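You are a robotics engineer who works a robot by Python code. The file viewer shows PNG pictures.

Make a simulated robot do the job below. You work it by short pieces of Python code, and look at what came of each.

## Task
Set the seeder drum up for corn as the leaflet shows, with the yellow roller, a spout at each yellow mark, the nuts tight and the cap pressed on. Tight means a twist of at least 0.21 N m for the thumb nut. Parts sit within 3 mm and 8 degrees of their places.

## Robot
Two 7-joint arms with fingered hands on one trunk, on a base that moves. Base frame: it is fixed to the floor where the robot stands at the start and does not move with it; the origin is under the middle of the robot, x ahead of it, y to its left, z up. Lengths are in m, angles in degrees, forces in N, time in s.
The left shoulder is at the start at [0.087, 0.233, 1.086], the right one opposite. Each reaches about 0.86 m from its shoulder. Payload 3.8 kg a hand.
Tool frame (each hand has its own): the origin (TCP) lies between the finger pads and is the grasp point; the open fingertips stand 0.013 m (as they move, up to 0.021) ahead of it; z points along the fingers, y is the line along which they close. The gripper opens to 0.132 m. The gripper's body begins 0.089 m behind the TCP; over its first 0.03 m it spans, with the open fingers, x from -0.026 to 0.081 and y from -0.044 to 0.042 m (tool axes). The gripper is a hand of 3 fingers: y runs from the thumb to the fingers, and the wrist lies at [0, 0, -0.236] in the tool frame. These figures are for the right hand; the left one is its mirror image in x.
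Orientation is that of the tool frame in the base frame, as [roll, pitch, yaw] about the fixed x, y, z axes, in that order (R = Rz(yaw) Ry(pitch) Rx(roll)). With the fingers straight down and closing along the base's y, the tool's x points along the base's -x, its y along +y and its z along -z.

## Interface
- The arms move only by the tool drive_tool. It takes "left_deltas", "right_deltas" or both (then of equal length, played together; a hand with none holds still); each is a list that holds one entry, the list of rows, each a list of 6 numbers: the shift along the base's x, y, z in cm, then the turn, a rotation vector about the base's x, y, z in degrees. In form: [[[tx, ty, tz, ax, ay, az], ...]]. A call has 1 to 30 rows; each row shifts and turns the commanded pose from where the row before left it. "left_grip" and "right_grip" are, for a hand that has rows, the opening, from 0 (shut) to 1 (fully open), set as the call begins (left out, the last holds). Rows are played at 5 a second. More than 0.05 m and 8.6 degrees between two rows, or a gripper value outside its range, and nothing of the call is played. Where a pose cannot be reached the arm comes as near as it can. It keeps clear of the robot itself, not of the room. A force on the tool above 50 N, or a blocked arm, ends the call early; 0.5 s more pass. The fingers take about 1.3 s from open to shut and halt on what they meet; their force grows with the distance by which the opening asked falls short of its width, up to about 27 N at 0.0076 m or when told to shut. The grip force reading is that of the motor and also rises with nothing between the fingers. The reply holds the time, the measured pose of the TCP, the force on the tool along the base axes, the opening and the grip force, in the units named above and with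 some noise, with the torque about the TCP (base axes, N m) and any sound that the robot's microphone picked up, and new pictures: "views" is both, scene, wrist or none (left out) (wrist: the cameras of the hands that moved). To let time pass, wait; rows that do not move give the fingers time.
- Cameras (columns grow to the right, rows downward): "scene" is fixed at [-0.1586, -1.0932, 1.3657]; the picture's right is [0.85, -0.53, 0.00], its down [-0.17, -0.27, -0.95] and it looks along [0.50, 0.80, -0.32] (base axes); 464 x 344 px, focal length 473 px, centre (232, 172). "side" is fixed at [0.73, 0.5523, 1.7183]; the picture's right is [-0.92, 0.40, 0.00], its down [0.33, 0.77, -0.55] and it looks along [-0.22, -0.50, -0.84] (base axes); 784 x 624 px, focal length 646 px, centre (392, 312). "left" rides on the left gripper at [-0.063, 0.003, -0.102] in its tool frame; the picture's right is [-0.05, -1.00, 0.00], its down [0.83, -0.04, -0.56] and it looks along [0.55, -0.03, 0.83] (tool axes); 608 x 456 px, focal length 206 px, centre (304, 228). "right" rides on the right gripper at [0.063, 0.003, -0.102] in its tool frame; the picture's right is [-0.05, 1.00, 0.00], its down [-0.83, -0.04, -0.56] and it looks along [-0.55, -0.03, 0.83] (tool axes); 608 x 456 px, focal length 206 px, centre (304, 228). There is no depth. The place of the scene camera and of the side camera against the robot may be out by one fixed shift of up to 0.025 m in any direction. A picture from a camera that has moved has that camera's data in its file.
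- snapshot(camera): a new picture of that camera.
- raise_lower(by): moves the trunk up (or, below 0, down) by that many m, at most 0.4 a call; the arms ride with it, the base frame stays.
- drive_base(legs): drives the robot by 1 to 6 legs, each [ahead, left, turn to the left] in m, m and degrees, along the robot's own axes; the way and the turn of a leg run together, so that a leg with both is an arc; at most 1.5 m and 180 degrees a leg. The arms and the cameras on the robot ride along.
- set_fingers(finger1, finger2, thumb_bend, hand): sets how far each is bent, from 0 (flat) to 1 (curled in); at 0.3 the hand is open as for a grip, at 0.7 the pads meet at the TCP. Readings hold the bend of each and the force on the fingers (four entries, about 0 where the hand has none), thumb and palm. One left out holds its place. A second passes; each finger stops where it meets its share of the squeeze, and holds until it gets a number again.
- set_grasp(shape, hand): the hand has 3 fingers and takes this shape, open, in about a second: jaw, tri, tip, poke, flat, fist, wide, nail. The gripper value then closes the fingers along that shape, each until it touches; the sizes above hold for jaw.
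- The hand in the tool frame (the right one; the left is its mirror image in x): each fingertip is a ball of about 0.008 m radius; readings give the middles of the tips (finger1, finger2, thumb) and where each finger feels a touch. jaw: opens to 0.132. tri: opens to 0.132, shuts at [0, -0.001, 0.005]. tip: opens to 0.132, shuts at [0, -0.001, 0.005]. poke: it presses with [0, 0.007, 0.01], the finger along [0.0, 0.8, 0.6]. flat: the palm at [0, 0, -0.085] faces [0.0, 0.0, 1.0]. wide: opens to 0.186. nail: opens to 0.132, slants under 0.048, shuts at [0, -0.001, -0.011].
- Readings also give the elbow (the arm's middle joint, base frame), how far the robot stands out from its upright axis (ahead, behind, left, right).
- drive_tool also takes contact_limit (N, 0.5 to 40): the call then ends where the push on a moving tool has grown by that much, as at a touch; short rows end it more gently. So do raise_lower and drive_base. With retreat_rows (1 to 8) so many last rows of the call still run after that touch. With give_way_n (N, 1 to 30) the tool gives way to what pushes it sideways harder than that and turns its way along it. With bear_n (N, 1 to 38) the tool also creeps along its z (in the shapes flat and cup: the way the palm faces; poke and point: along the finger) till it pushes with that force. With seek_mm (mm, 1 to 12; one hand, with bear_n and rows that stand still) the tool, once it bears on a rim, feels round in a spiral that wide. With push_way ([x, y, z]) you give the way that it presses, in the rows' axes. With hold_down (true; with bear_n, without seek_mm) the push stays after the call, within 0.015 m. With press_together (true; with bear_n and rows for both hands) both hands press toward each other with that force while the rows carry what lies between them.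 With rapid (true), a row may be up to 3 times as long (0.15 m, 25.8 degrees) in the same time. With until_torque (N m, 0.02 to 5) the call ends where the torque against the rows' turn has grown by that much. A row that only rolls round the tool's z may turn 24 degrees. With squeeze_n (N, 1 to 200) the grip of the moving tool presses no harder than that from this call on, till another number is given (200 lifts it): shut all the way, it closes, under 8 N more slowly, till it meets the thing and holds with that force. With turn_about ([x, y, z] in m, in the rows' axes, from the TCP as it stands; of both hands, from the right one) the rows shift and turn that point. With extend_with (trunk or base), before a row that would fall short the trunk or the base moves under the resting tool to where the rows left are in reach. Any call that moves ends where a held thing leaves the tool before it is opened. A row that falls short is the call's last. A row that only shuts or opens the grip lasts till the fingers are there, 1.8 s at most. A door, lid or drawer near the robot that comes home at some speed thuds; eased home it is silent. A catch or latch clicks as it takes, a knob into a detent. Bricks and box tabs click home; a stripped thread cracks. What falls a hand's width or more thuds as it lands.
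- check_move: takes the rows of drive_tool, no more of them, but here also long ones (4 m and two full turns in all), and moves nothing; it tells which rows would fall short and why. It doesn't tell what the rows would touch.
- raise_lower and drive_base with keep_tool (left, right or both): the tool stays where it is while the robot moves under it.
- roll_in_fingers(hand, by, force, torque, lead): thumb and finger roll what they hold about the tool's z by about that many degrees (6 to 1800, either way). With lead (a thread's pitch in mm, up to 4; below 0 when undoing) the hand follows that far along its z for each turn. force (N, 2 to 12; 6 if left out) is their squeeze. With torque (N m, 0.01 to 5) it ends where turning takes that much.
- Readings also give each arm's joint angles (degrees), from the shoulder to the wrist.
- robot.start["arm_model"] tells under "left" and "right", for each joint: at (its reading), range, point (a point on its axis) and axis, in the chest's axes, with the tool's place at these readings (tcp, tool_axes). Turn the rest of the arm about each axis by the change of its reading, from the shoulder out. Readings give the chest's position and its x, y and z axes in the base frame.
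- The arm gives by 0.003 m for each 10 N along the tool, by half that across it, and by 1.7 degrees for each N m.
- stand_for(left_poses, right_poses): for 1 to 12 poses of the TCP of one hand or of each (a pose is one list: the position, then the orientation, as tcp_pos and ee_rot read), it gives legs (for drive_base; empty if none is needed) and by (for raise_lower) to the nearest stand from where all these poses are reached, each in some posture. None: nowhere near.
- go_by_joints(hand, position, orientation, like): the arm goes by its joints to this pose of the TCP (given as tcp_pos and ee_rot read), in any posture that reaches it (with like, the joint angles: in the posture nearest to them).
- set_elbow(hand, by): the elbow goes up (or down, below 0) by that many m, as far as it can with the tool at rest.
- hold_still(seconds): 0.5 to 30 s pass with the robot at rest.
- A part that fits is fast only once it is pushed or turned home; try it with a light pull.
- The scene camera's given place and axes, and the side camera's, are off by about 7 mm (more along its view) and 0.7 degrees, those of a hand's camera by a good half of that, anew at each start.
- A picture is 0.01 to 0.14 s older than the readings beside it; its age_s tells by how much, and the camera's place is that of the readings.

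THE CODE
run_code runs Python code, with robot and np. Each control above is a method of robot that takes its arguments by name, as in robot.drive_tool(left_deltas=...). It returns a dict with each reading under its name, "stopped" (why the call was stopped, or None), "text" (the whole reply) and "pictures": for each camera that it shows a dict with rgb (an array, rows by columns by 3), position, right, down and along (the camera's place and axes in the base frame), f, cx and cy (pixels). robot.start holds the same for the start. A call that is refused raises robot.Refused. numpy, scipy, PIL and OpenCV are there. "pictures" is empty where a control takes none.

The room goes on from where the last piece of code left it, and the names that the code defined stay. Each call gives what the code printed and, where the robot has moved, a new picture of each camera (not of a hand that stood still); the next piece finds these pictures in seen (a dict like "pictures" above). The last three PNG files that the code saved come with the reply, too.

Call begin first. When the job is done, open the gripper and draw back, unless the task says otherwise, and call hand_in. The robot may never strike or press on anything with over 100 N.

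Request:
begin()

```text
The code runs in /workdir/runs/start0.
time_s: 0.0
left_tcp_pos: [0.4203, 0.2799, 1.1051]
left_ee_rot: [180.0, 0.0, -179.9]
left_contact_force: [-0.9, -0.6, -0.1]
left_wrist_torque: [-0.01, -0.01, 0.03]
left_width: 0.132
left_grip_force: 0.0
left_shape: jaw
left_bend: [0.3, 0.3, 0.3]
left_finger forces: [0.0, 0.0, 0.0, 0.0, 0.1, 0.0]
left_fingertips: [[-0.0125, 0.0739, 0.0056], [0.0113, 0.0746, 0.0044], [-0.0002, -0.0753, 0.0047]]
left_joint angles: [128.6, 87.0, -60.9, 105.7, -60.8, 115.2, -33.4]
left_elbow: [0.2529, 0.4841, 1.2003]
right_tcp_pos: [0.2869, -0.1029, 1.1616]
right_ee_rot: [179.8, 0.0, 179.9]
right_contact_force: [1.4, 0.1, 0.0]
right_wrist_torque: [0.03, -0.01, 0.01]
right_width: 0.1317
right_grip_force: 0.1
right_shape: jaw
right_bend: [0.3, 0.3, 0.3]
right_finger forces: [0.0, 0.0, 0.0, 0.0, 0.0, 0.0]
right_fingertips: [[0.0123, 0.074, 0.0044], [-0.0114, 0.0741, 0.005], [-0.0008, -0.0746, 0.0049]]
right_joint angles: [139.5, 58.3, -45.2, 113.4, 137.4, -115.2, 15.5]
right_elbow: [0.3378, -0.3579, 1.2517]
trunk travel left (down, up): [-0.375, 0.107]
robot x, y, heading: [-0.0014, 0.0013, 0.0]
stands out: [0.508, 0.28, 0.554, 0.431]
chest position: [0.0415, -0.0015, 1.0743]
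chest axes: [[0.8929, 0.0, -0.4503], [0.0, 1.0, 0.0], [0.4503, 0.0, 0.8929]]
at 0 s; pictures: scene, right, left, side
```

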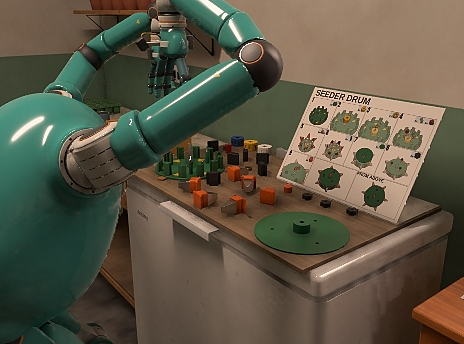

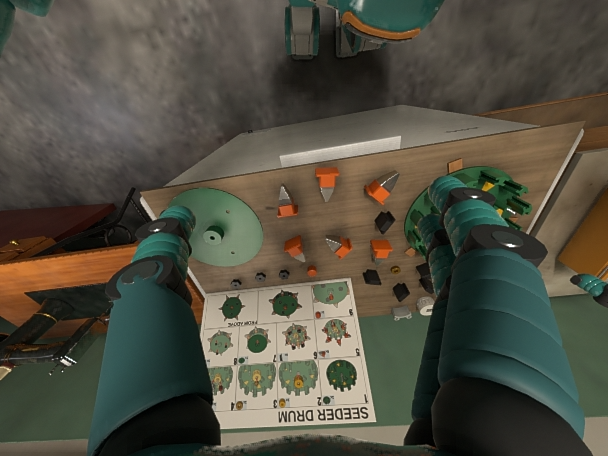

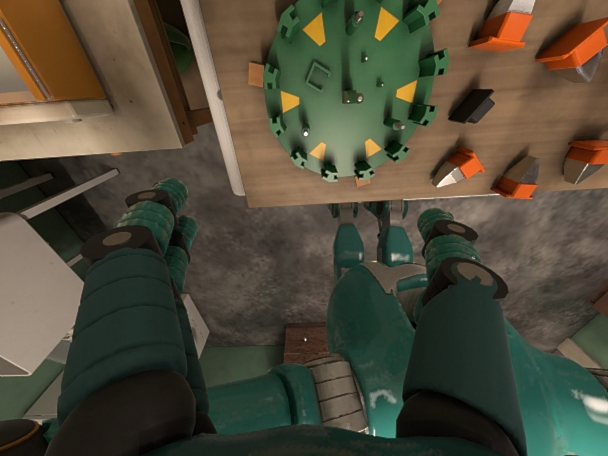

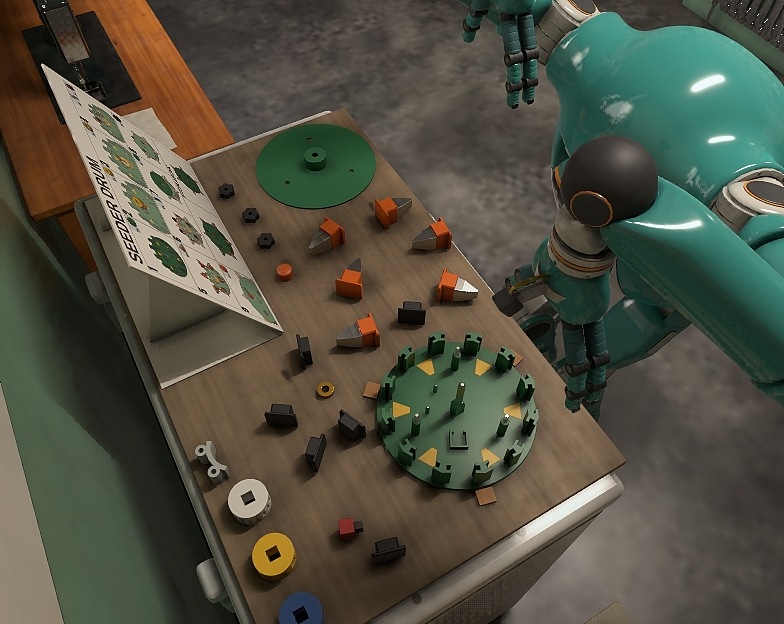

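```python
from PIL import Image
import cv2, time
print(robot.start.keys())
P=robot.start['pictures']
for k,v in P.items():
    print(k,{a:(b if a!='rgb' else b.shape) for a,b in v.items()})
def up(img,box,s,name):
    x0,y0,x1,y1=box
    im=Image.fromarray(img[y0:y1,x0:x1]).resize(((x1-x0)*s,(y1-y0)*s),Image.LANCZOS); im.save(name)
up(P['right']['rgb'][::-1,::-1].copy(),(200,20,430,200),5,'a.png')
up(P['scene']['rgb'],(260,70,464,240),5,'b.png')
up(P['side']['rgb'],(160,280,600,624),3,'c.png')
print(robot.start['arm_model'])
```

```text
dict_keys(['stopped', 'text', 'time_s', 'left_tcp_pos', 'left_ee_rot', 'left_contact_force', 'left_wrist_torque', 'left_width', 'left_grip_force', 'left_shape', 'left_bend', 'left_finger forces', 'left_fingertips', 'left_joint angles', 'left_elbow', 'right_tcp_pos', 'right_ee_rot', 'right_contact_force', 'right_wrist_torque', 'right_width', 'right_grip_force', 'right_shape', 'right_bend', 'right_finger forces', 'right_fingertips', 'right_joint angles', 'right_elbow', 'trunk travel left (down, up)', 'robot x, y, heading', 'stands out', 'chest position', 'chest axes', 'pictures', 'arm_model'])
scene {'position': array([-0.1586, -1.0932,  1.3657]), 'right': array([ 0.8468, -0.5319,  0.    ]), 'down': array([-0.1714, -0.2729, -0.9467]), 'along': array([ 0.5035,  0.8016, -0.3222]), 'f': 472.6, 'cx': 232.0, 'cy': 172.0, 'age_s': 0.044, 'rgb': (344, 464, 3)}
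right {'position': array([ 0.2238, -0.0995,  1.2642]), 'right': array([0.0522, 0.9987, 0.0012]), 'down': array([ 0.83  , -0.0439,  0.5561]), 'along': array([ 0.5554, -0.028 , -0.8311]), 'f': 206.1, 'cx': 304.0, 'cy': 228.0, 'age_s': 0.044, 'rgb': (456, 608, 3)}
left {'position': array([0.4832, 0.2839, 1.2081]), 'right': array([ 5.290e-02, -9.986e-01, -4.000e-04]), 'down': array([-0.831 , -0.0441,  0.5545]), 'along': array([-0.5537, -0.029 , -0.8322]), 'f': 206.1, 'cx': 304.0, 'cy': 228.0, 'age_s': 0.047, 'rgb': (456, 608, 3)}
side {'position': array([0.73  , 0.5523, 1.7183]), 'right': array([-0.9168,  0.3993,  0.    ]), 'down': array([ 0.3343,  0.7675, -0.547 ]), 'along': array([-0.2184, -0.5015, -0.8371]), 'f': 645.6, 'cx': 392.0, 'cy': 312.0, 'age_s': 0.055, 'rgb': (624, 784, 3)}
{'left': {'at': [128.59, 87.05, -60.94, 105.66, -60.84, 115.16, -33.36], 'range': [[-66.0, 170.0], [-23.0, 147.0], [-147.0, 147.0], [2.0, 144.0], [-164.0, 164.0], [-115.0, 115.0], [-172.0, 172.0]], 'point': [[0.02, 0.1739, 0.0], [0.0359, 0.2331, 0.0316], [0.062, 0.3137, 0.0783], [0.1327, 0.4855, 0.2098], [0.1672, 0.4329, 0.2872], [0.2184, 0.28, 0.4094], [0.2432, 0.28, 0.3603]], 'axis': [[0.0, -0.9553, -0.2955], [-0.6238, -0.231, 0.7467], [-0.2691, -0.8334, -0.4827], [0.9017, -0.042, -0.4303], [-0.2532, 0.7556, -0.6041], [0.7454, 0.5504, 0.376], [-0.4505, 0.0002, 0.8928]], 'slides': [False, False, False, False, False, False, False], 'tcp': [0.3249, 0.2799, 0.1984], 'tool_axes': [[-0.8928, -0.0005, -0.4505], [-0.0004, 1.0, -0.0004], [0.4505, -0.0002, -0.8928]]}, 'right': {'at': [139.5, 58.31, -45.25, 113.38, 137.39, -115.16, 15.51], 'range': [[-66.0, 170.0], [-23.0, 147.0], [-147.0, 147.0], [2.0, 144.0], [-164.0, 164.0], [-115.0, 115.0], [-172.0, 172.0]], 'point': [[0.02, -0.1739, 0.0], [0.0333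, -0.2323, 0.0343], [0.0806, -0.2767, 0.106], [0.1841, -0.3581, 0.2917], [0.1559, -0.2787, 0.3451], [0.0735, -0.1023, 0.4003], [0.0983, -0.1022, 0.3512]], 'axis': [[0.0, -0.9553, 0.2955], [0.7604, -0.1919, -0.6205], [0.4893, -0.459, 0.7416], [-0.8407, -0.4744, 0.2611], [-0.4071, 0.8716, 0.273], [0.8605, 0.2657, 0.4348], [0.4504, 0.0022, -0.8928]], 'slides': [False, False, False, False, False, False, False], 'tcp': [0.18, -0.1018, 0.1893], 'tool_axes': [[-0.8928, 0.0017, -0.4504], [0.0005, 1.0, 0.0027], [0.4504, 0.0022, -0.8928]]}}
at 0 s; pictures: a.png, b.png, c.png
```

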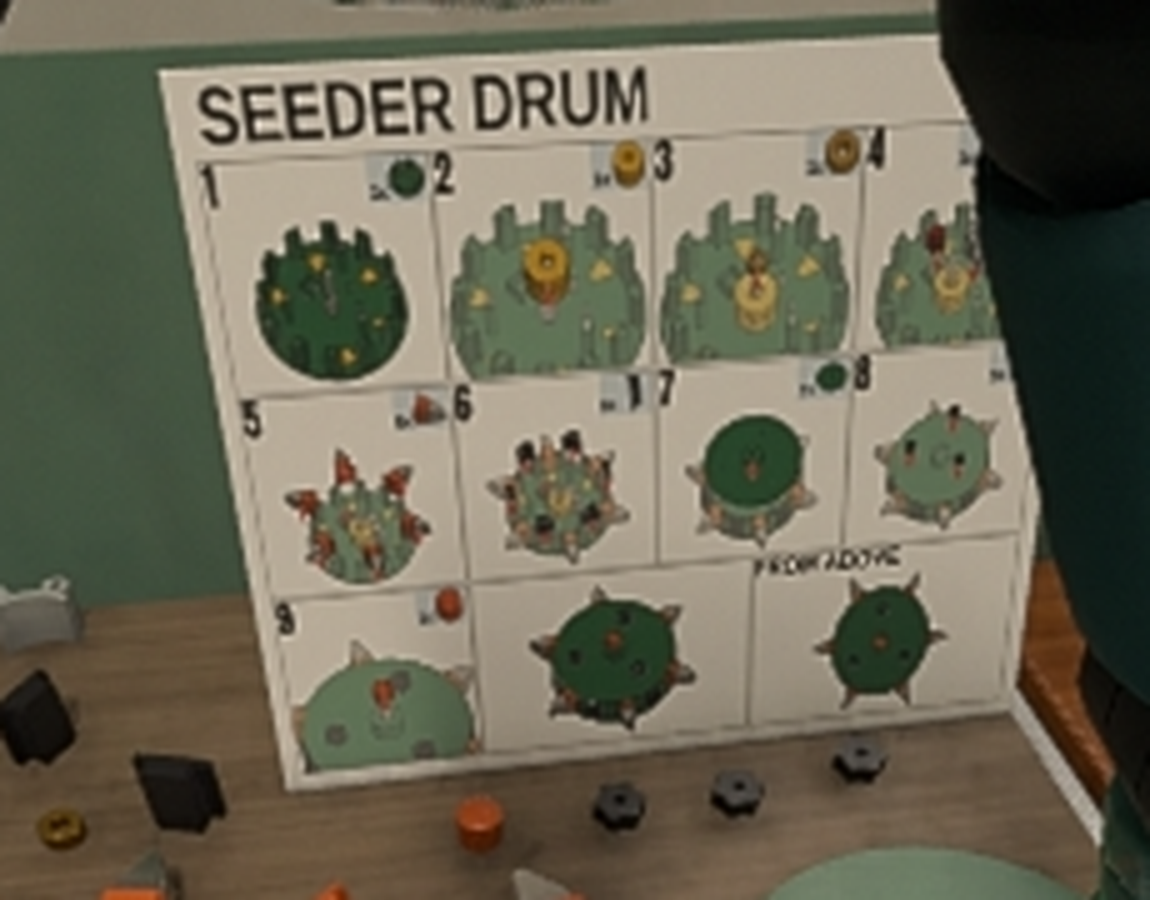

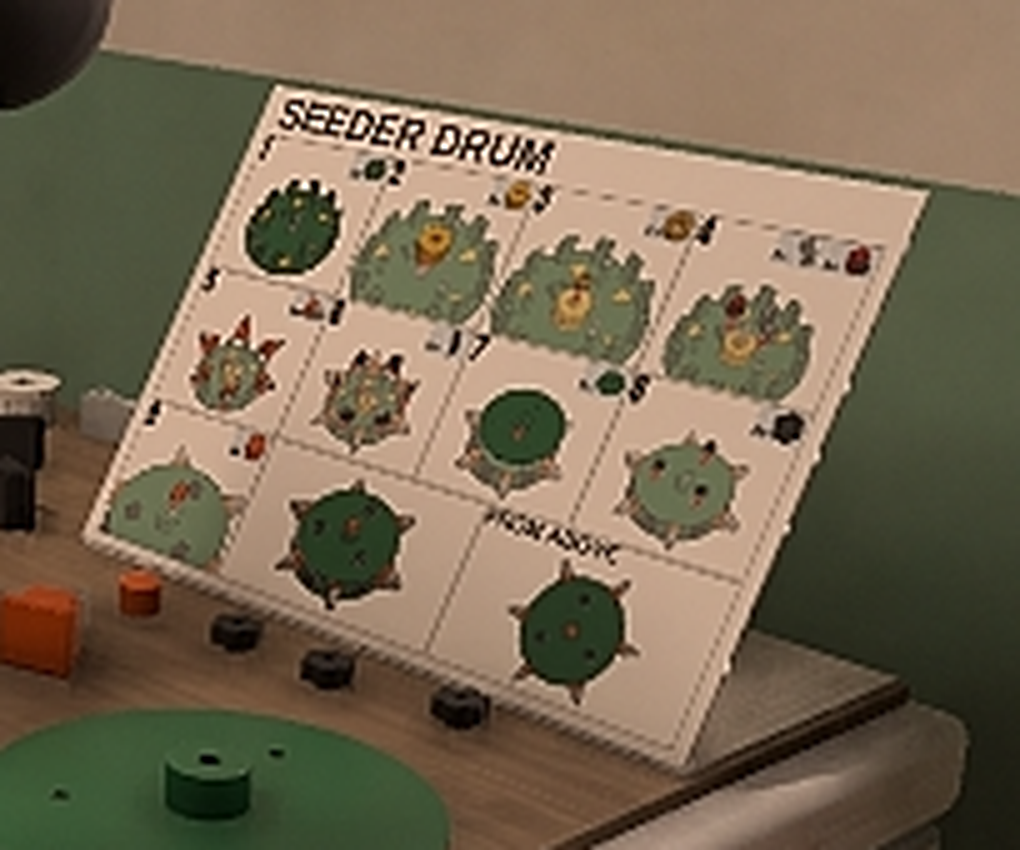

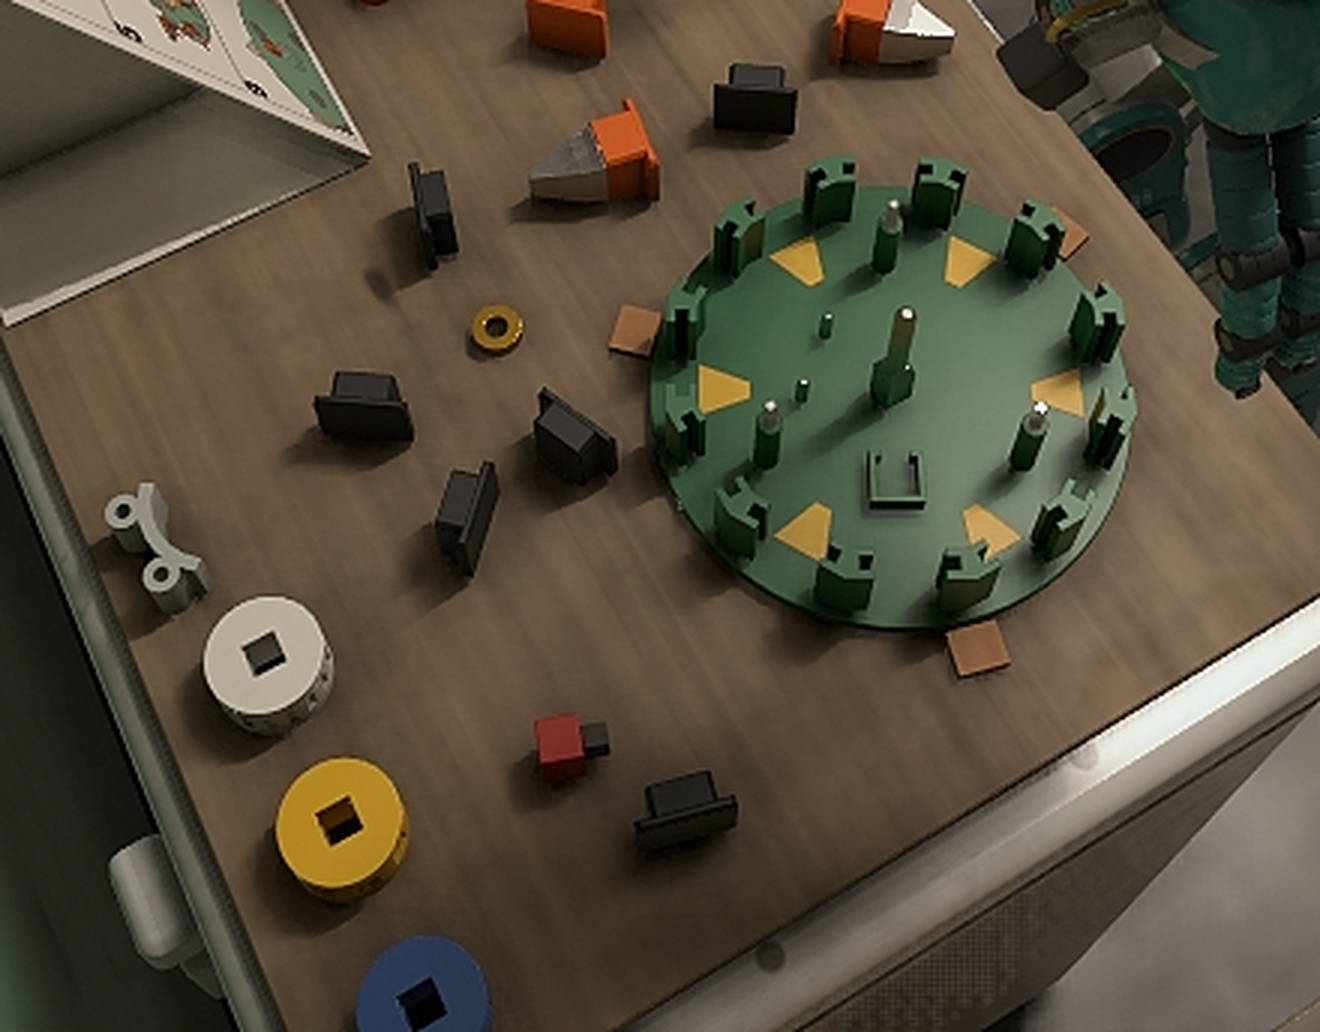

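```python
from scipy.spatial.transform import Rotation as Rot
np.set_printoptions(precision=4,suppress=True,linewidth=160)
def ray(c,u,v):
    d=np.array(c['along'])+np.array(c['right'])*(u-c['cx'])/c['f']+np.array(c['down'])*(v-c['cy'])/c['f']
    return np.array(c['position']),d/np.linalg.norm(d)
def onz(c,u,v,z):
    o,d=ray(c,u,v); return o+d*(z-o[2])/d[2]
def proj(c,p):
    q=np.asarray(p)-np.array(c['position'])
    z=q@np.array(c['along'])
    return np.stack([c['cx']+c['f']*(q@np.array(c['right']))/z,c['cy']+c['f']*(q@np.array(c['down']))/z],-1)
def tri(obs):
    A=np.zeros((3,3));b=np.zeros(3)
    for c,u,v in obs:
        o,d=ray(c,u,v);M=np.eye(3)-np.outer(d,d);A+=M;b+=M@o
    p=np.linalg.solve(A,b)
    return p,[np.round(proj(c,p)-[u,v],1) for c,u,v in obs]
S0=P
print('cover hub',tri([(P['side'],315,152),(P['scene'],302,222),(P['right'],212,238)]))
print('cap',tri([(P['side'],284,269),(P['scene'],288,186),(P['right'],312,271)]))
print('leaf bl',tri([(P['side'],283,332),(P['scene'],277,178),(P['right'],350,278)]))
print('leaf tl',tri([(P['side'],130,266),(P['scene'],315,87),(P['right'],375,422)]))
print('leaf tr',tri([(P['side'],42,65),(P['scene'],446,108)]))
print('shaft top',tri([(P['side'],462,384),(P['left'],360,99)]))
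print('board corner',tri([(P['side'],626,462),(P['left'],247,207),(P['right'],584,122)]))
```

```text
cover hub (array([ 0.5039, -0.3253,  0.8907]), [array([-1.2, -1.9]), array([-4.6,  4.3]), array([-0.2,  5.2])])
cap (array([ 0.6397, -0.1004,  0.8789]), [array([-1.4, -1.3]), array([-4.4,  4.5]), array([-0.4,  6. ])])
leaf bl (array([0.6806, 0.0054, 0.8668]), [array([-3. , -0.9]), array([-4.2,  3.3]), array([-0.5,  4.5])])
leaf tl (array([0.8321, 0.0203, 1.1334]), [array([-7.1, -1.7]), array([-3.5,  3.2]), array([-0.7,  4.5])])
leaf tr (array([ 0.8769, -0.4054,  1.1354]), [array([-6.6, -6.1]), array([-3.4,  3.4])])
shaft top (array([0.4778, 0.2157, 0.9093]), [array([-0.6, -0.4]), array([-0.8,  0.5])])
board corner (array([0.2979, 0.3888, 0.8563]), [array([ 3.9, -5. ]), array([-3.1, -3. ]), array([-3.8,  1. ])])
at 0 s; pictures: none, as the robot has not moved
```

```python
ST={'last':robot.start}
LOG=[]
def upd(r):
    ST['last']=r; LOG.append({k:v for k,v in r.items() if k!='pictures'}); return r
def Rm(rpy): return Rot.from_euler('xyz',rpy,degrees=True).as_matrix()
def pose(h,r=None):
    r=r or ST['last']; return np.array(r[h+'_tcp_pos'],float),Rm(r[h+'_ee_rot'])
def Rz(a): return Rot.from_euler('z',a,degrees=True).as_matrix()
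def Ry(a): return Rot.from_euler('y',a,degrees=True).as_matrix()
def Rx(a): return Rot.from_euler('x',a,degrees=True).as_matrix()
RD=np.diag([-1.,1,-1])
def down(a=0): return Rz(a)@RD
def rows_to(p0,R0,p,R,step=0.03,astep=7.):
    dp=np.array(p)-p0; rv=Rot.from_matrix(R@R0.T).as_rotvec(degrees=True)
    n=int(max(1,np.ceil(np.linalg.norm(dp)/step),np.ceil(np.linalg.norm(rv)/astep)))
    return [[*map(float,dp*100/n),*map(float,rv/n)] for i in range(n)]
def brief(h,r=None):
    r=r or ST['last']
    print(h,'pos',r[h+'_tcp_pos'],'rot',r[h+'_ee_rot'],'F',r[h+'_contact_force'],'T',r[h+'_wrist_torque'],'w',r[h+'_width'],'g',r[h+'_grip_force'],'stop',r['stopped'])
def drive(h,rows,grip=None,**kw):
    a={h+'_deltas':[rows]}
    if grip is not None: a[h+'_grip']=float(grip)
    return upd(robot.drive_tool(**a,**kw))
def move(h,p=None,R=None,step=0.03,astep=7.,grip=None,pr=True,**kw):
    p0,R0=pose(h)
    if p is None: p=p0
    if R is None: R=R0
    rows=rows_to(p0,R0,p,R,step,astep)
    while rows:
        r=drive(h,rows[:30],grip,**kw); rows=rows[30:]
        if r['stopped']: break
    if pr: brief(h)
    return r
def check(h,p,R):
    p0,R0=pose(h)
    r=robot.check_move(**{h+'_deltas':[rows_to(p0,R0,p,R,0.05,8.5)[:30]]}); return r['text']
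def snap(c):
    r=robot.snapshot(camera=c); return r['pictures'][c]
Rl=Ry(-27)@RD
print(Rl[:,2])
print(check('right',[0.66,-0.19,1.06],Rl))
r=robot.snapshot(camera='right'); print(r.keys()); print(r['text'])
```

```text
[ 0.454  0.    -0.891]
every row is in reach
right fingertips at the last pose, as now bent (base frame): [[0.651, -0.115, 1.051], [0.673, -0.115, 1.062], [0.662, -0.264, 1.057]]
dict_keys(['stopped', 'text', 'taken', 'pictures'])
taken
at 0 s; pictures: scene, side
```

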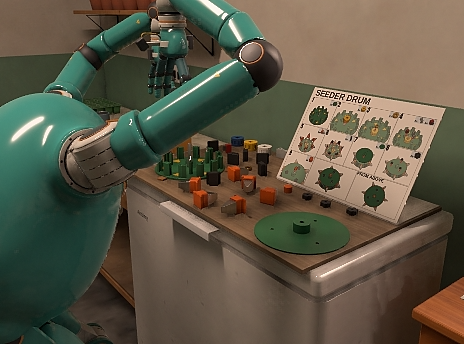

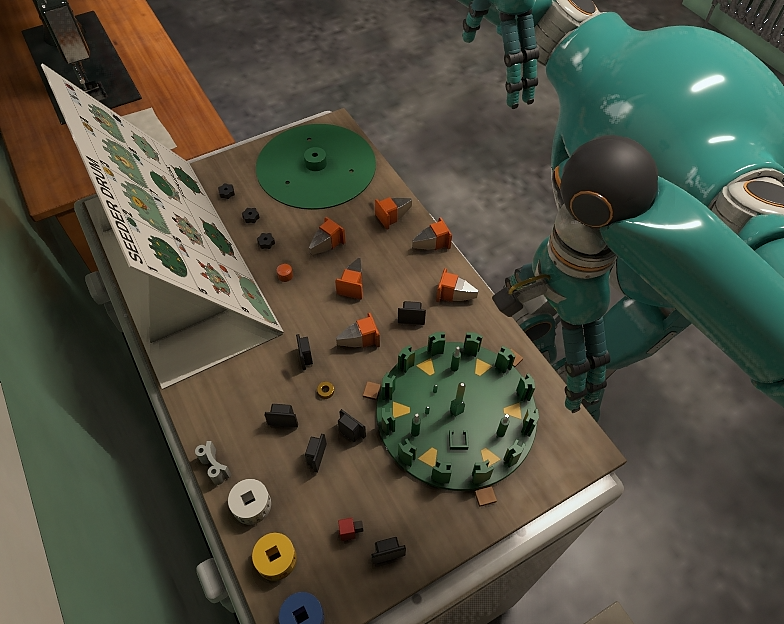

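```python
Rl=Rz(6)@Ry(-27)@RD
r=move('right',[0.68,-0.2,1.06],Rl)
c=snap('right'); up(c['rgb'][::-1,::-1].copy(),(0,0,608,456),2,'a.png')
print(r['text'])
```

```text
right pos [0.6798, -0.1994, 1.0608] rot [-179.8, 27.0, -174.1] F [0.0, 0.0, -0.3] T [0.02, 0.0, -0.03] w 0.1317 g 0.1 stop None
time_s: 3.3
left_tcp_pos: [0.4204, 0.28, 1.1051]
left_ee_rot: [180.0, 0.0, -179.9]
left_contact_force: [0.5, 0.4, 0.7]
left_wrist_torque: [-0.03, -0.01, 0.0]
left_width: 0.132
left_grip_force: 0.0
left_shape: jaw
left_bend: [0.3, 0.3, 0.3]
left_finger forces: [0.0, 0.0, 0.0, 0.0, 0.0, 0.0]
left_fingertips: [[-0.0125, 0.0739, 0.0056], [0.0113, 0.0746, 0.0044], [-0.0002, -0.0753, 0.0047]]
left_joint angles: [128.3, 87.1, -61.1, 105.8, -60.9, 114.9, -33.4]
left_elbow: [0.2561, 0.488, 1.2028]
right_tcp_pos: [0.6798, -0.1994, 1.0608]
right_ee_rot: [-179.8, 27.0, -174.1]
right_contact_force: [0.0, 0.0, -0.3]
right_wrist_torque: [0.02, 0.0, -0.03]
right_width: 0.1317
right_grip_force: 0.1
right_shape: jaw
right_bend: [0.3, 0.3, 0.3]
right_finger forces: [0.1, 0.0, 0.1, 0.0, 0.0, 0.1]
right_fingertips: [[0.0123, 0.074, 0.0044], [-0.0114, 0.0741, 0.005], [-0.0008, -0.0746, 0.0049]]
right_joint angles: [126.0, 63.1, -72.6, 77.6, 87.4, -84.2, -52.2]
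right_elbow: [0.3553, -0.3912, 1.1853]
right joints allow a turn about the tool's z of: [220.0, -120.0]
trunk travel left (down, up): [-0.375, 0.107]
robot x, y, heading: [-0.0014, 0.0013, 0.0]
stands out: [0.702, 0.28, 0.554, 0.458]
chest position: [0.0411, 0.0003, 1.0759]
chest axes: [[0.894, -0.0001, -0.4481], [0.0, 1.0, -0.0001], [0.4481, 0.0001, 0.894]]
at 3 s; pictures: scene, right, side, a.png
```

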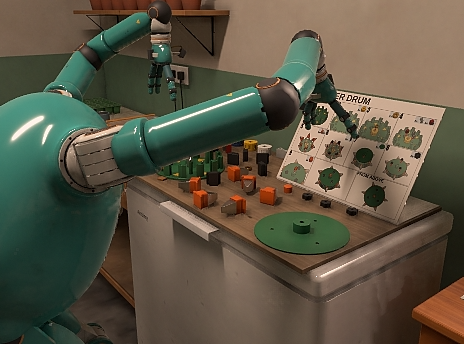

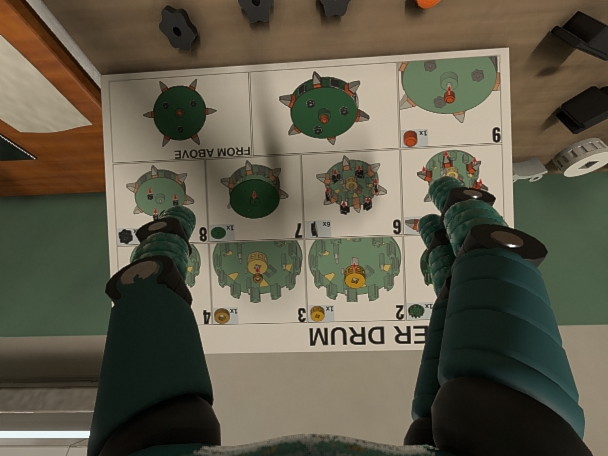

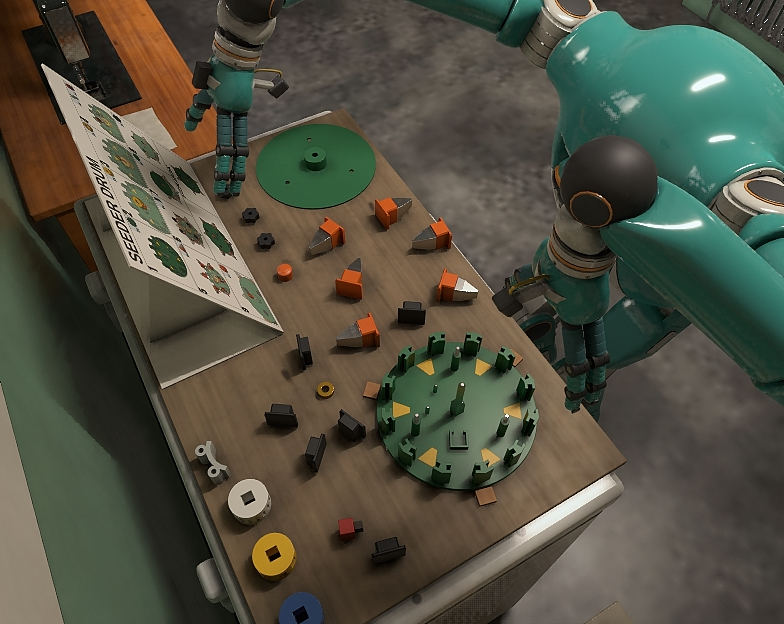

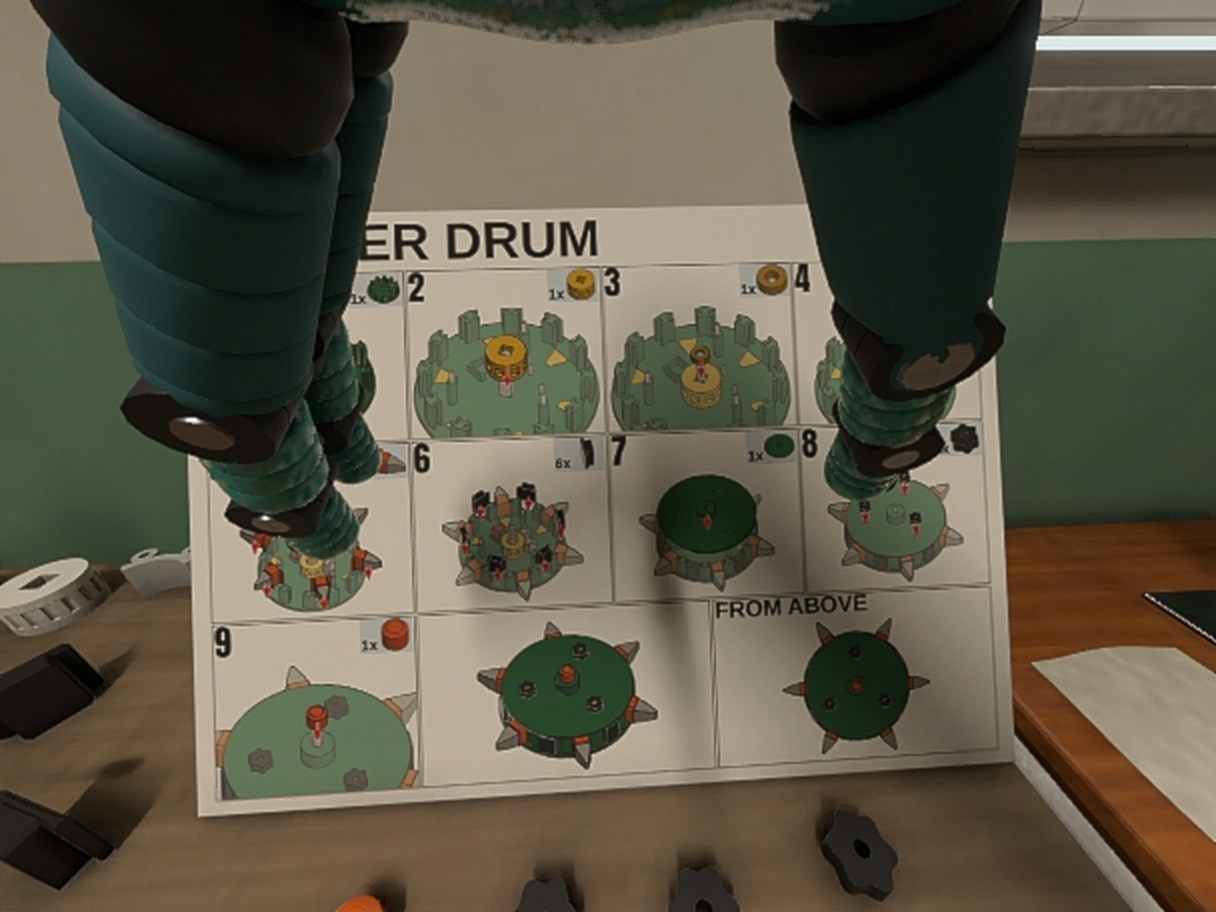

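```python
c1=c
def fl(u,v): return 607.5-u/2+0.0,455.5-v/2
cs=[tri([(S0['right'],350,278),(c1,*fl(198,816))]),tri([(S0['right'],430-0.5-1012/5+178-178,0)]) if False else None]
print(cs[0])
bl=cs[0][0]
# plane fit by PnP-like: bottom corners on table
br=onz(c1,*fl(1014,762),bl[2]); print(br)
t=tri([(S0['right'],607.5-200-648/5,455.5-20-68/5),(c1,*fl(598,222))]); print(t)
n=np.cross(br-bl,t[0]-bl); n/=np.linalg.norm(n); 
if n[0]>0:n=-n
print(n,(pose('right')[0]-bl)@n, (np.array(c1['position'])-bl)@n)
ex=(br-bl)/np.linalg.norm(br-bl); ey=np.cross(n,ex); print(ex,ey)
```

```text
(array([0.6541, 0.0038, 0.8749]), [array([0.1, 0.1]), array([-0.2, -0.3])])
[ 0.6969 -0.4048  0.8749]
(array([ 0.826 , -0.1874,  1.124 ]), [array([ 0.4, -0.4]), array([-0.7,  0.8])])
[-0.8504 -0.0892  0.5185] 0.09263571542141283 0.21247879264584507
[ 0.1043 -0.9945  0.    ] [0.5157 0.0541 0.8551]
at 3 s; pictures: none, as the robot has not moved
```

```python
def leafpt(a,b,d): return bl+ex*a+ey*b+n*d
ims=[]
for i,(a,b) in enumerate([(0.36,0.22),(0.16,0.2),(0.07,0.15)]):
    r=move('right',leafpt(a,b,0.04),Rl)
    c=snap('right'); up(c['rgb'][::-1,::-1].copy(),(160,80,460,360),4,'abc'[i]+'.png')
```

```text
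right pos [0.7679, -0.3452, 1.0817] rot [179.9, 27.2, -173.8] F [-0.1, -0.3, 0.1] T [0.01, 0.03, 0.02] w 0.1317 g 0.0 stop None
right pos [0.7706, -0.3242, 1.0813] rot [179.6, 26.8, -173.9] F [0.2, 0.5, -0.2] T [-0.02, 0.01, -0.01] w 0.1317 g 0.0 stop None
right pos [0.7715, -0.3226, 1.0808] rot [179.6, 26.8, -173.9] F [0.0, -0.5, 0.5] T [0.01, 0.01, -0.02] w 0.1317 g 0.1 stop None
at 7 s; pictures: scene, right, side, a.png, b.png, c.png
```

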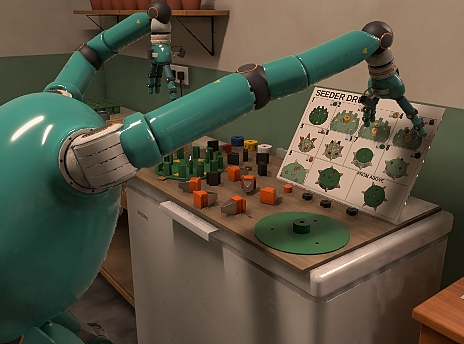

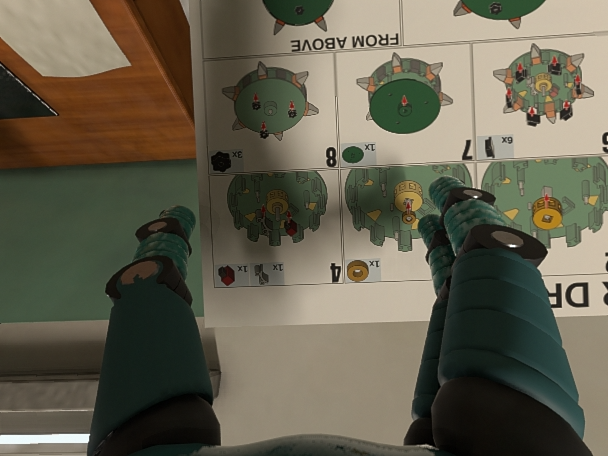

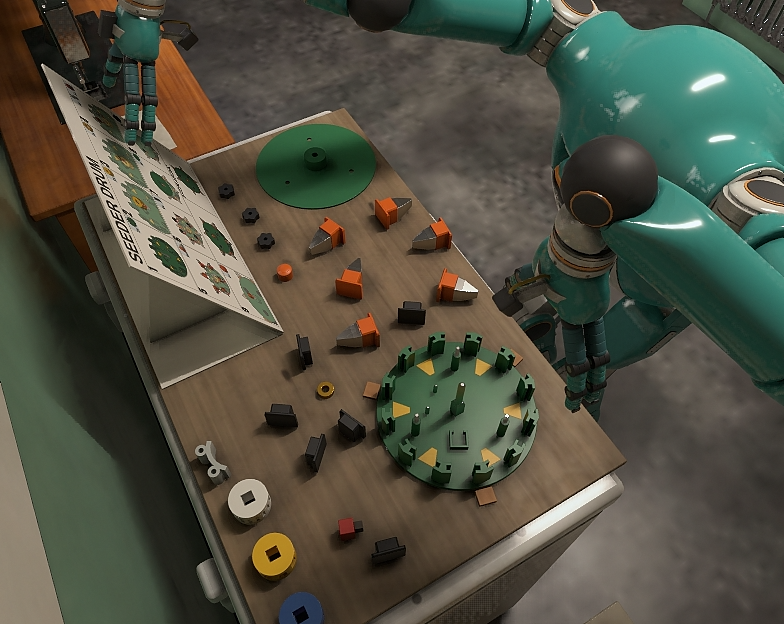

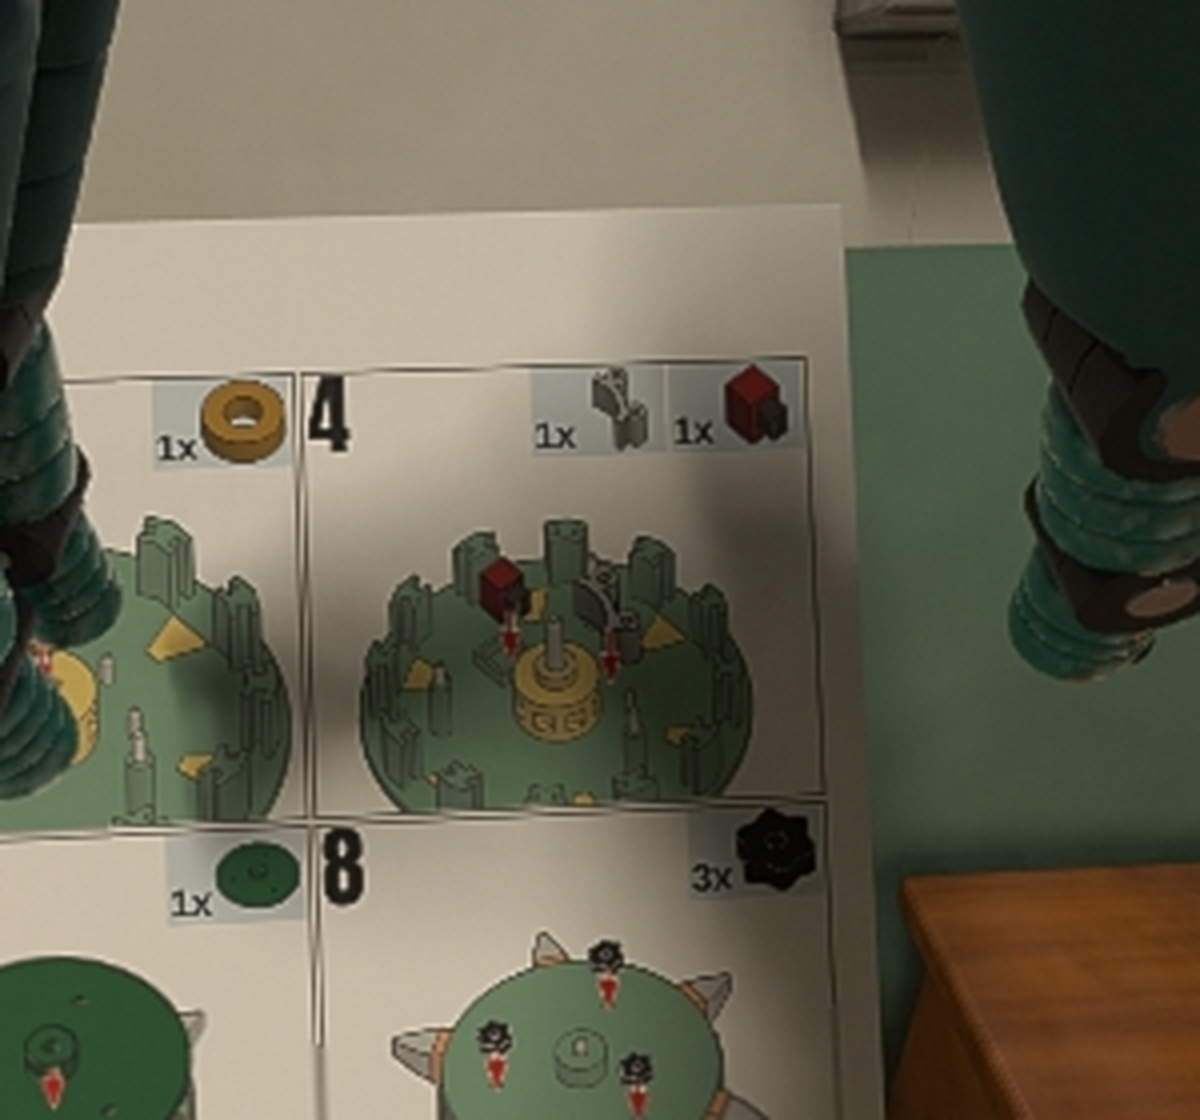

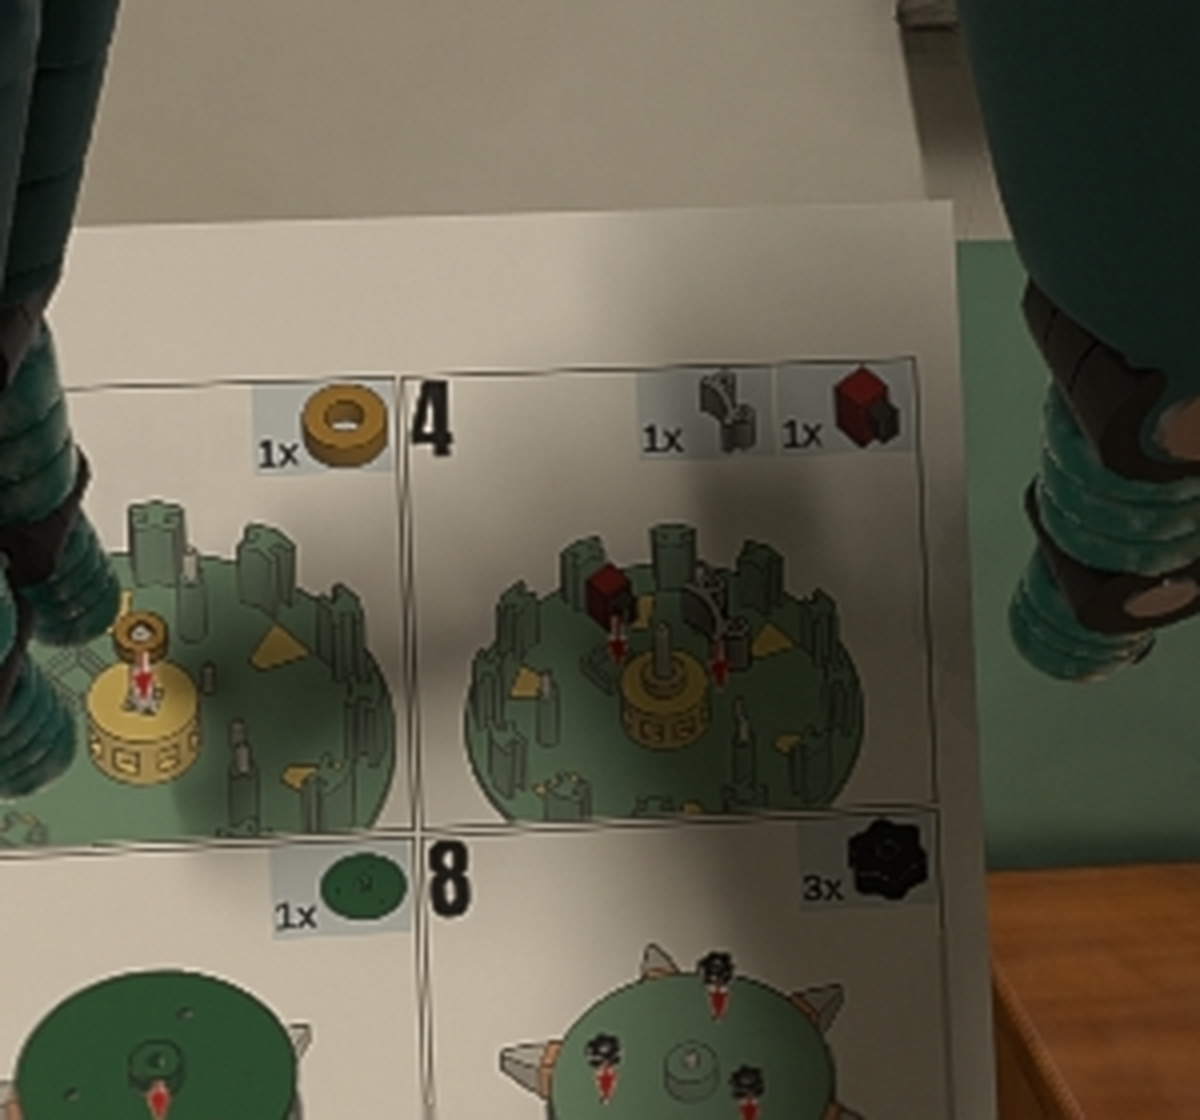

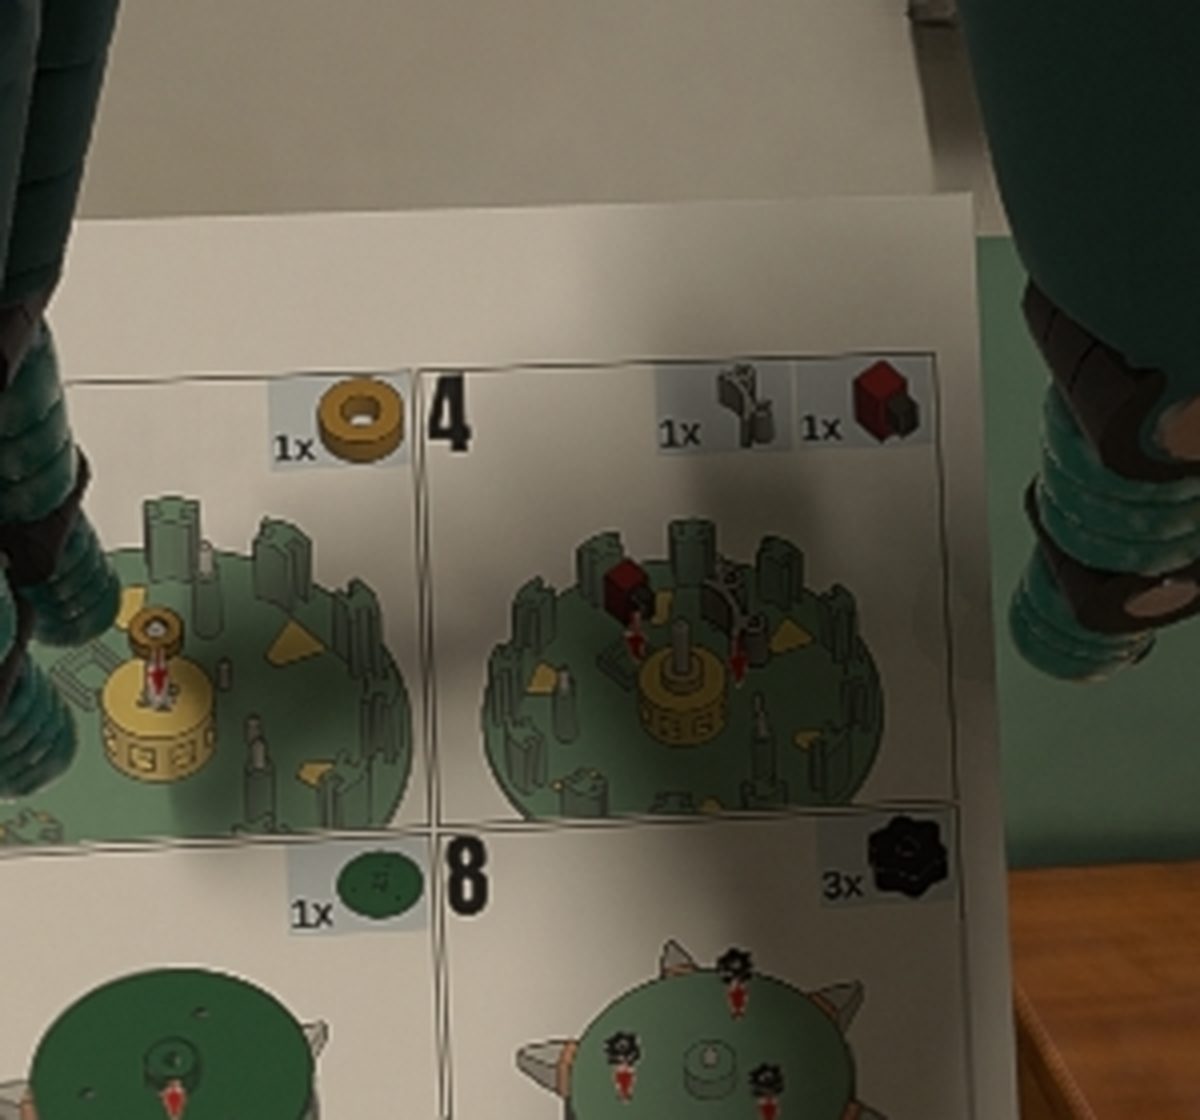

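```python
print(ST['last']['text']); print(list(ST['last'].keys()))
print(leafpt(0.16,0.2,0.04))
```

```text
time_s: 6.8
left_tcp_pos: [0.4203, 0.2797, 1.1051]
left_ee_rot: [180.0, 0.0, -179.9]
left_contact_force: [-0.5, -0.3, 0.0]
left_wrist_torque: [-0.01, 0.01, -0.01]
left_width: 0.132
left_grip_force: 0.0
left_shape: jaw
left_bend: [0.3, 0.3, 0.3]
left_finger forces: [0.1, 0.1, 0.1, 0.0, 0.0, 0.0]
left_fingertips: [[-0.0125, 0.0739, 0.0056], [0.0113, 0.0746, 0.0044], [-0.0002, -0.0753, 0.0047]]
left_joint angles: [128.4, 87.1, -61.0, 105.8, -60.9, 114.9, -33.4]
left_elbow: [0.2506, 0.4864, 1.2014]
right_tcp_pos: [0.7715, -0.3226, 1.0808]
right_ee_rot: [179.6, 26.8, -173.9]
right_contact_force: [0.0, -0.5, 0.5]
right_wrist_torque: [0.01, 0.01, -0.02]
right_width: 0.1317
right_grip_force: 0.1
right_shape: jaw
right_bend: [0.3, 0.3, 0.3]
right_finger forces: [0.1, 0.0, 0.1, 0.1, 0.0, 0.0]
right_fingertips: [[0.0123, 0.074, 0.0044], [-0.0114, 0.0741, 0.005], [-0.0008, -0.0746, 0.0049]]
right_joint angles: [132.3, 39.3, -74.1, 1.6, 91.2, -83.3, -104.4]
right_elbow: [0.3925, -0.2587, 1.198]
right hand out of reach, approached as far as the arm can: row 1 (row 1: joint 4 at its end (1 is at the shoulder); short by 0.024 m and 0.0 degrees)
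right joints allow a turn about the tool's z of: [270.0, -60.0]
trunk travel left (down, up): [-0.375, 0.107]
robot x, y, heading: [-0.0014, 0.0013, 0.0]
stands out: [0.793, 0.28, 0.554, 0.406]
chest position: [0.041, 0.0, 1.0757]
chest axes: [[0.8938, 0.0001, -0.4484], [0.0, 1.0, 0.0002], [0.4484, -0.0002, 0.8938]]
['stopped', 'text', 'time_s', 'left_tcp_pos', 'left_ee_rot', 'left_contact_force', 'left_wrist_torque', 'left_width', 'left_grip_force', 'left_shape', 'left_bend', 'left_finger forces', 'left_fingertips', 'left_joint angles', 'left_elbow', 'right_tcp_pos', 'right_ee_rot', 'right_contact_force', 'right_wrist_torque', 'right_width', 'right_grip_force', 'right_shape', 'right_bend', 'right_finger forces', 'right_fingertips', 'right_joint angles', 'right_elbow', 'right hand out of reach, approached as far as the arm can', "right joints allow a turn about the tool's z of", 'trunk travel left (down, up)', 'robot x, y, heading', 'stands out', 'chest position', 'chest axes', 'pictures']
[ 0.7399 -0.148   1.0666]
at 7 s; pictures: none, as the robot has not moved
```

```python
STD=set(robot.start.keys())
def extra(r): return {k:v for k,v in r.items() if k not in STD and 'joints allow' not in k}
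def short(r): return any('out of reach' in k for k in r)
def brief(h,r=None):
    r=r or ST['last']
    print(h,'pos',r[h+'_tcp_pos'],'rot',r[h+'_ee_rot'],'F',r[h+'_contact_force'],'T',r[h+'_wrist_torque'],'w',r[h+'_width'],'g',r[h+'_grip_force'],'stop',r['stopped'],extra(r) or '')
class Short(Exception): pass
def move(h,p=None,R=None,step=0.03,astep=7.,grip=None,pr=True,ok=False,**kw):
    p0,R0=pose(h)
    if p is None: p=p0
    if R is None: R=R0
    rows=rows_to(p0,R0,p,R,step,astep)
    while rows:
        r=drive(h,rows[:30],grip,**kw); rows=rows[30:]
        if r['stopped'] or short(r): break
    if pr or short(r) or r['stopped']: brief(h)
    if short(r) and not ok: raise Short('fell short')
    return r
move('right',leafpt(0.3,0.19,0.09),Rl)
for i,(a,b) in enumerate([(0.16,0.17),(0.09,0.13)]):
    r=move('right',leafpt(a,b,0.04),Rl)
    c=snap('right'); up(c['rgb'][::-1,::-1].copy(),(160,80,460,360),4,'abc'[i]+'.png')
```

```text
right pos [0.771, -0.3205, 1.0803] rot [179.6, 26.7, -173.8] F [-1.1, -0.2, 0.8] T [0.01, -0.01, 0.02] w 0.1317 g 0.0 stop None {'right hand out of reach, approached as far as the arm can': 'row 1 (row 1: joint 4 at its end (1 is at the shoulder); short by 0.023 m and 0.0 degrees)'}
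Traceback (most recent call last):
  File "code8", line 20, in <module>
    move('right',leafpt(0.3,0.19,0.09),Rl)
    ~~~~^^^^^^^^^^^^^^^^^^^^^^^^^^^^^^^^^^
  File "code8", line 18, in move
    if short(r) and not ok: raise Short('fell short')
                            ^^^^^^^^^^^^^^^^^^^^^^^^^
Short: fell short
at 7 s; pictures: scene, side
```

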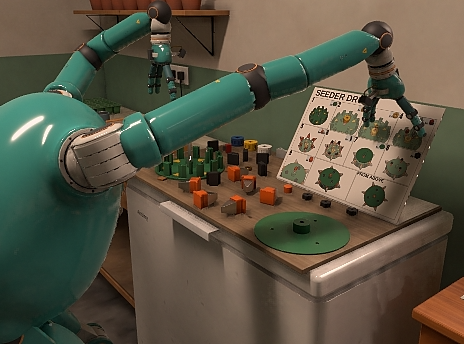

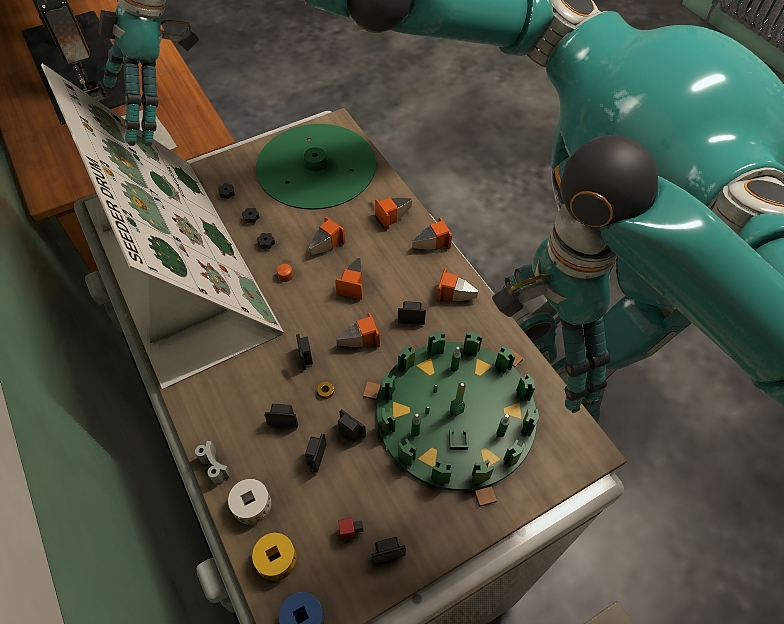

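```python
for d in [(-4,0,0),(-1,0,0),(-0.3,0,0),(-3,0,2),(-2,0,-1),(-4,2,1)]:
    print(d,robot.check_move(right_deltas=[[[*d,0,0,0]]*3])['text'])
```

```text
(-4, 0, 0) right hand would fall short: row 1, 2, 3 (row 1: joint 4 at its end (1 is at the shoulder); short by 0.04 m and 0.0 degrees; another posture of the arm reaches the last pose; with extend_with the robot looks for a place from which the rows are in reach)
right fingertips at the last pose, as now bent (base frame): [[0.633, -0.248, 1.072], [0.654, -0.246, 1.082], [0.659, -0.396, 1.077]]
(-1, 0, 0) right hand would fall short: row 1, 2, 3 (row 1: joint 4 at its end (1 is at the shoulder); short by 0.01 m and 0.0 degrees; another posture of the arm reaches the last pose; with extend_with the robot looks for a place from which the rows are in reach)
right fingertips at the last pose, as now bent (base frame): [[0.723, -0.248, 1.072], [0.744, -0.246, 1.082], [0.749, -0.396, 1.077]]
(-0.3, 0, 0) right hand would fall short: row 2 (row 2: joint 4 at its end (1 is at the shoulder); short by 0.005 m and 0.0 degrees; another posture of the arm reaches the last pose; with extend_with the robot looks for a place from which the rows are in reach)
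right fingertips at the last pose, as now bent (base frame): [[0.744, -0.248, 1.072], [0.765, -0.246, 1.082], [0.77, -0.396, 1.077]]
(-3, 0, 2) right hand would fall short: row 1, 2, 3 (row 1: joint 4 at its end (1 is at the shoulder); short by 0.034 m and 0.0 degrees; another posture of the arm reaches the last pose; with extend_with the robot looks for a place from which the rows are in reach)
right fingertips at the last pose, as now bent (base frame): [[0.663, -0.248, 1.132], [0.684, -0.246, 1.142], [0.689, -0.396, 1.137]]
(-2, 0, -1) right hand would fall short: row 1, 2, 3 (row 1: joint 4 at its end (1 is at the shoulder); short by 0.022 m and 0.0 degrees; another posture of the arm reaches the last pose; with extend_with the robot looks for a place from which the rows are in reach)
right fingertips at the last pose, as now bent (base frame): [[0.693, -0.248, 1.042], [0.714, -0.246, 1.052], [0.719, -0.396, 1.047]]
(-4, 2, 1) right hand would fall short: row 1, 2, 3 (row 1: joint 4 at its end (1 is at the shoulder); short by 0.044 m and 0.0 degrees; another posture of the arm reaches the last pose; with extend_with the robot looks for a place from which the rows are in reach)
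right fingertips at the last pose, as now bent (base frame): [[0.633, -0.188, 1.102], [0.654, -0.186, 1.112], [0.659, -0.336, 1.107]]
at 7 s; pictures: scene, side
```

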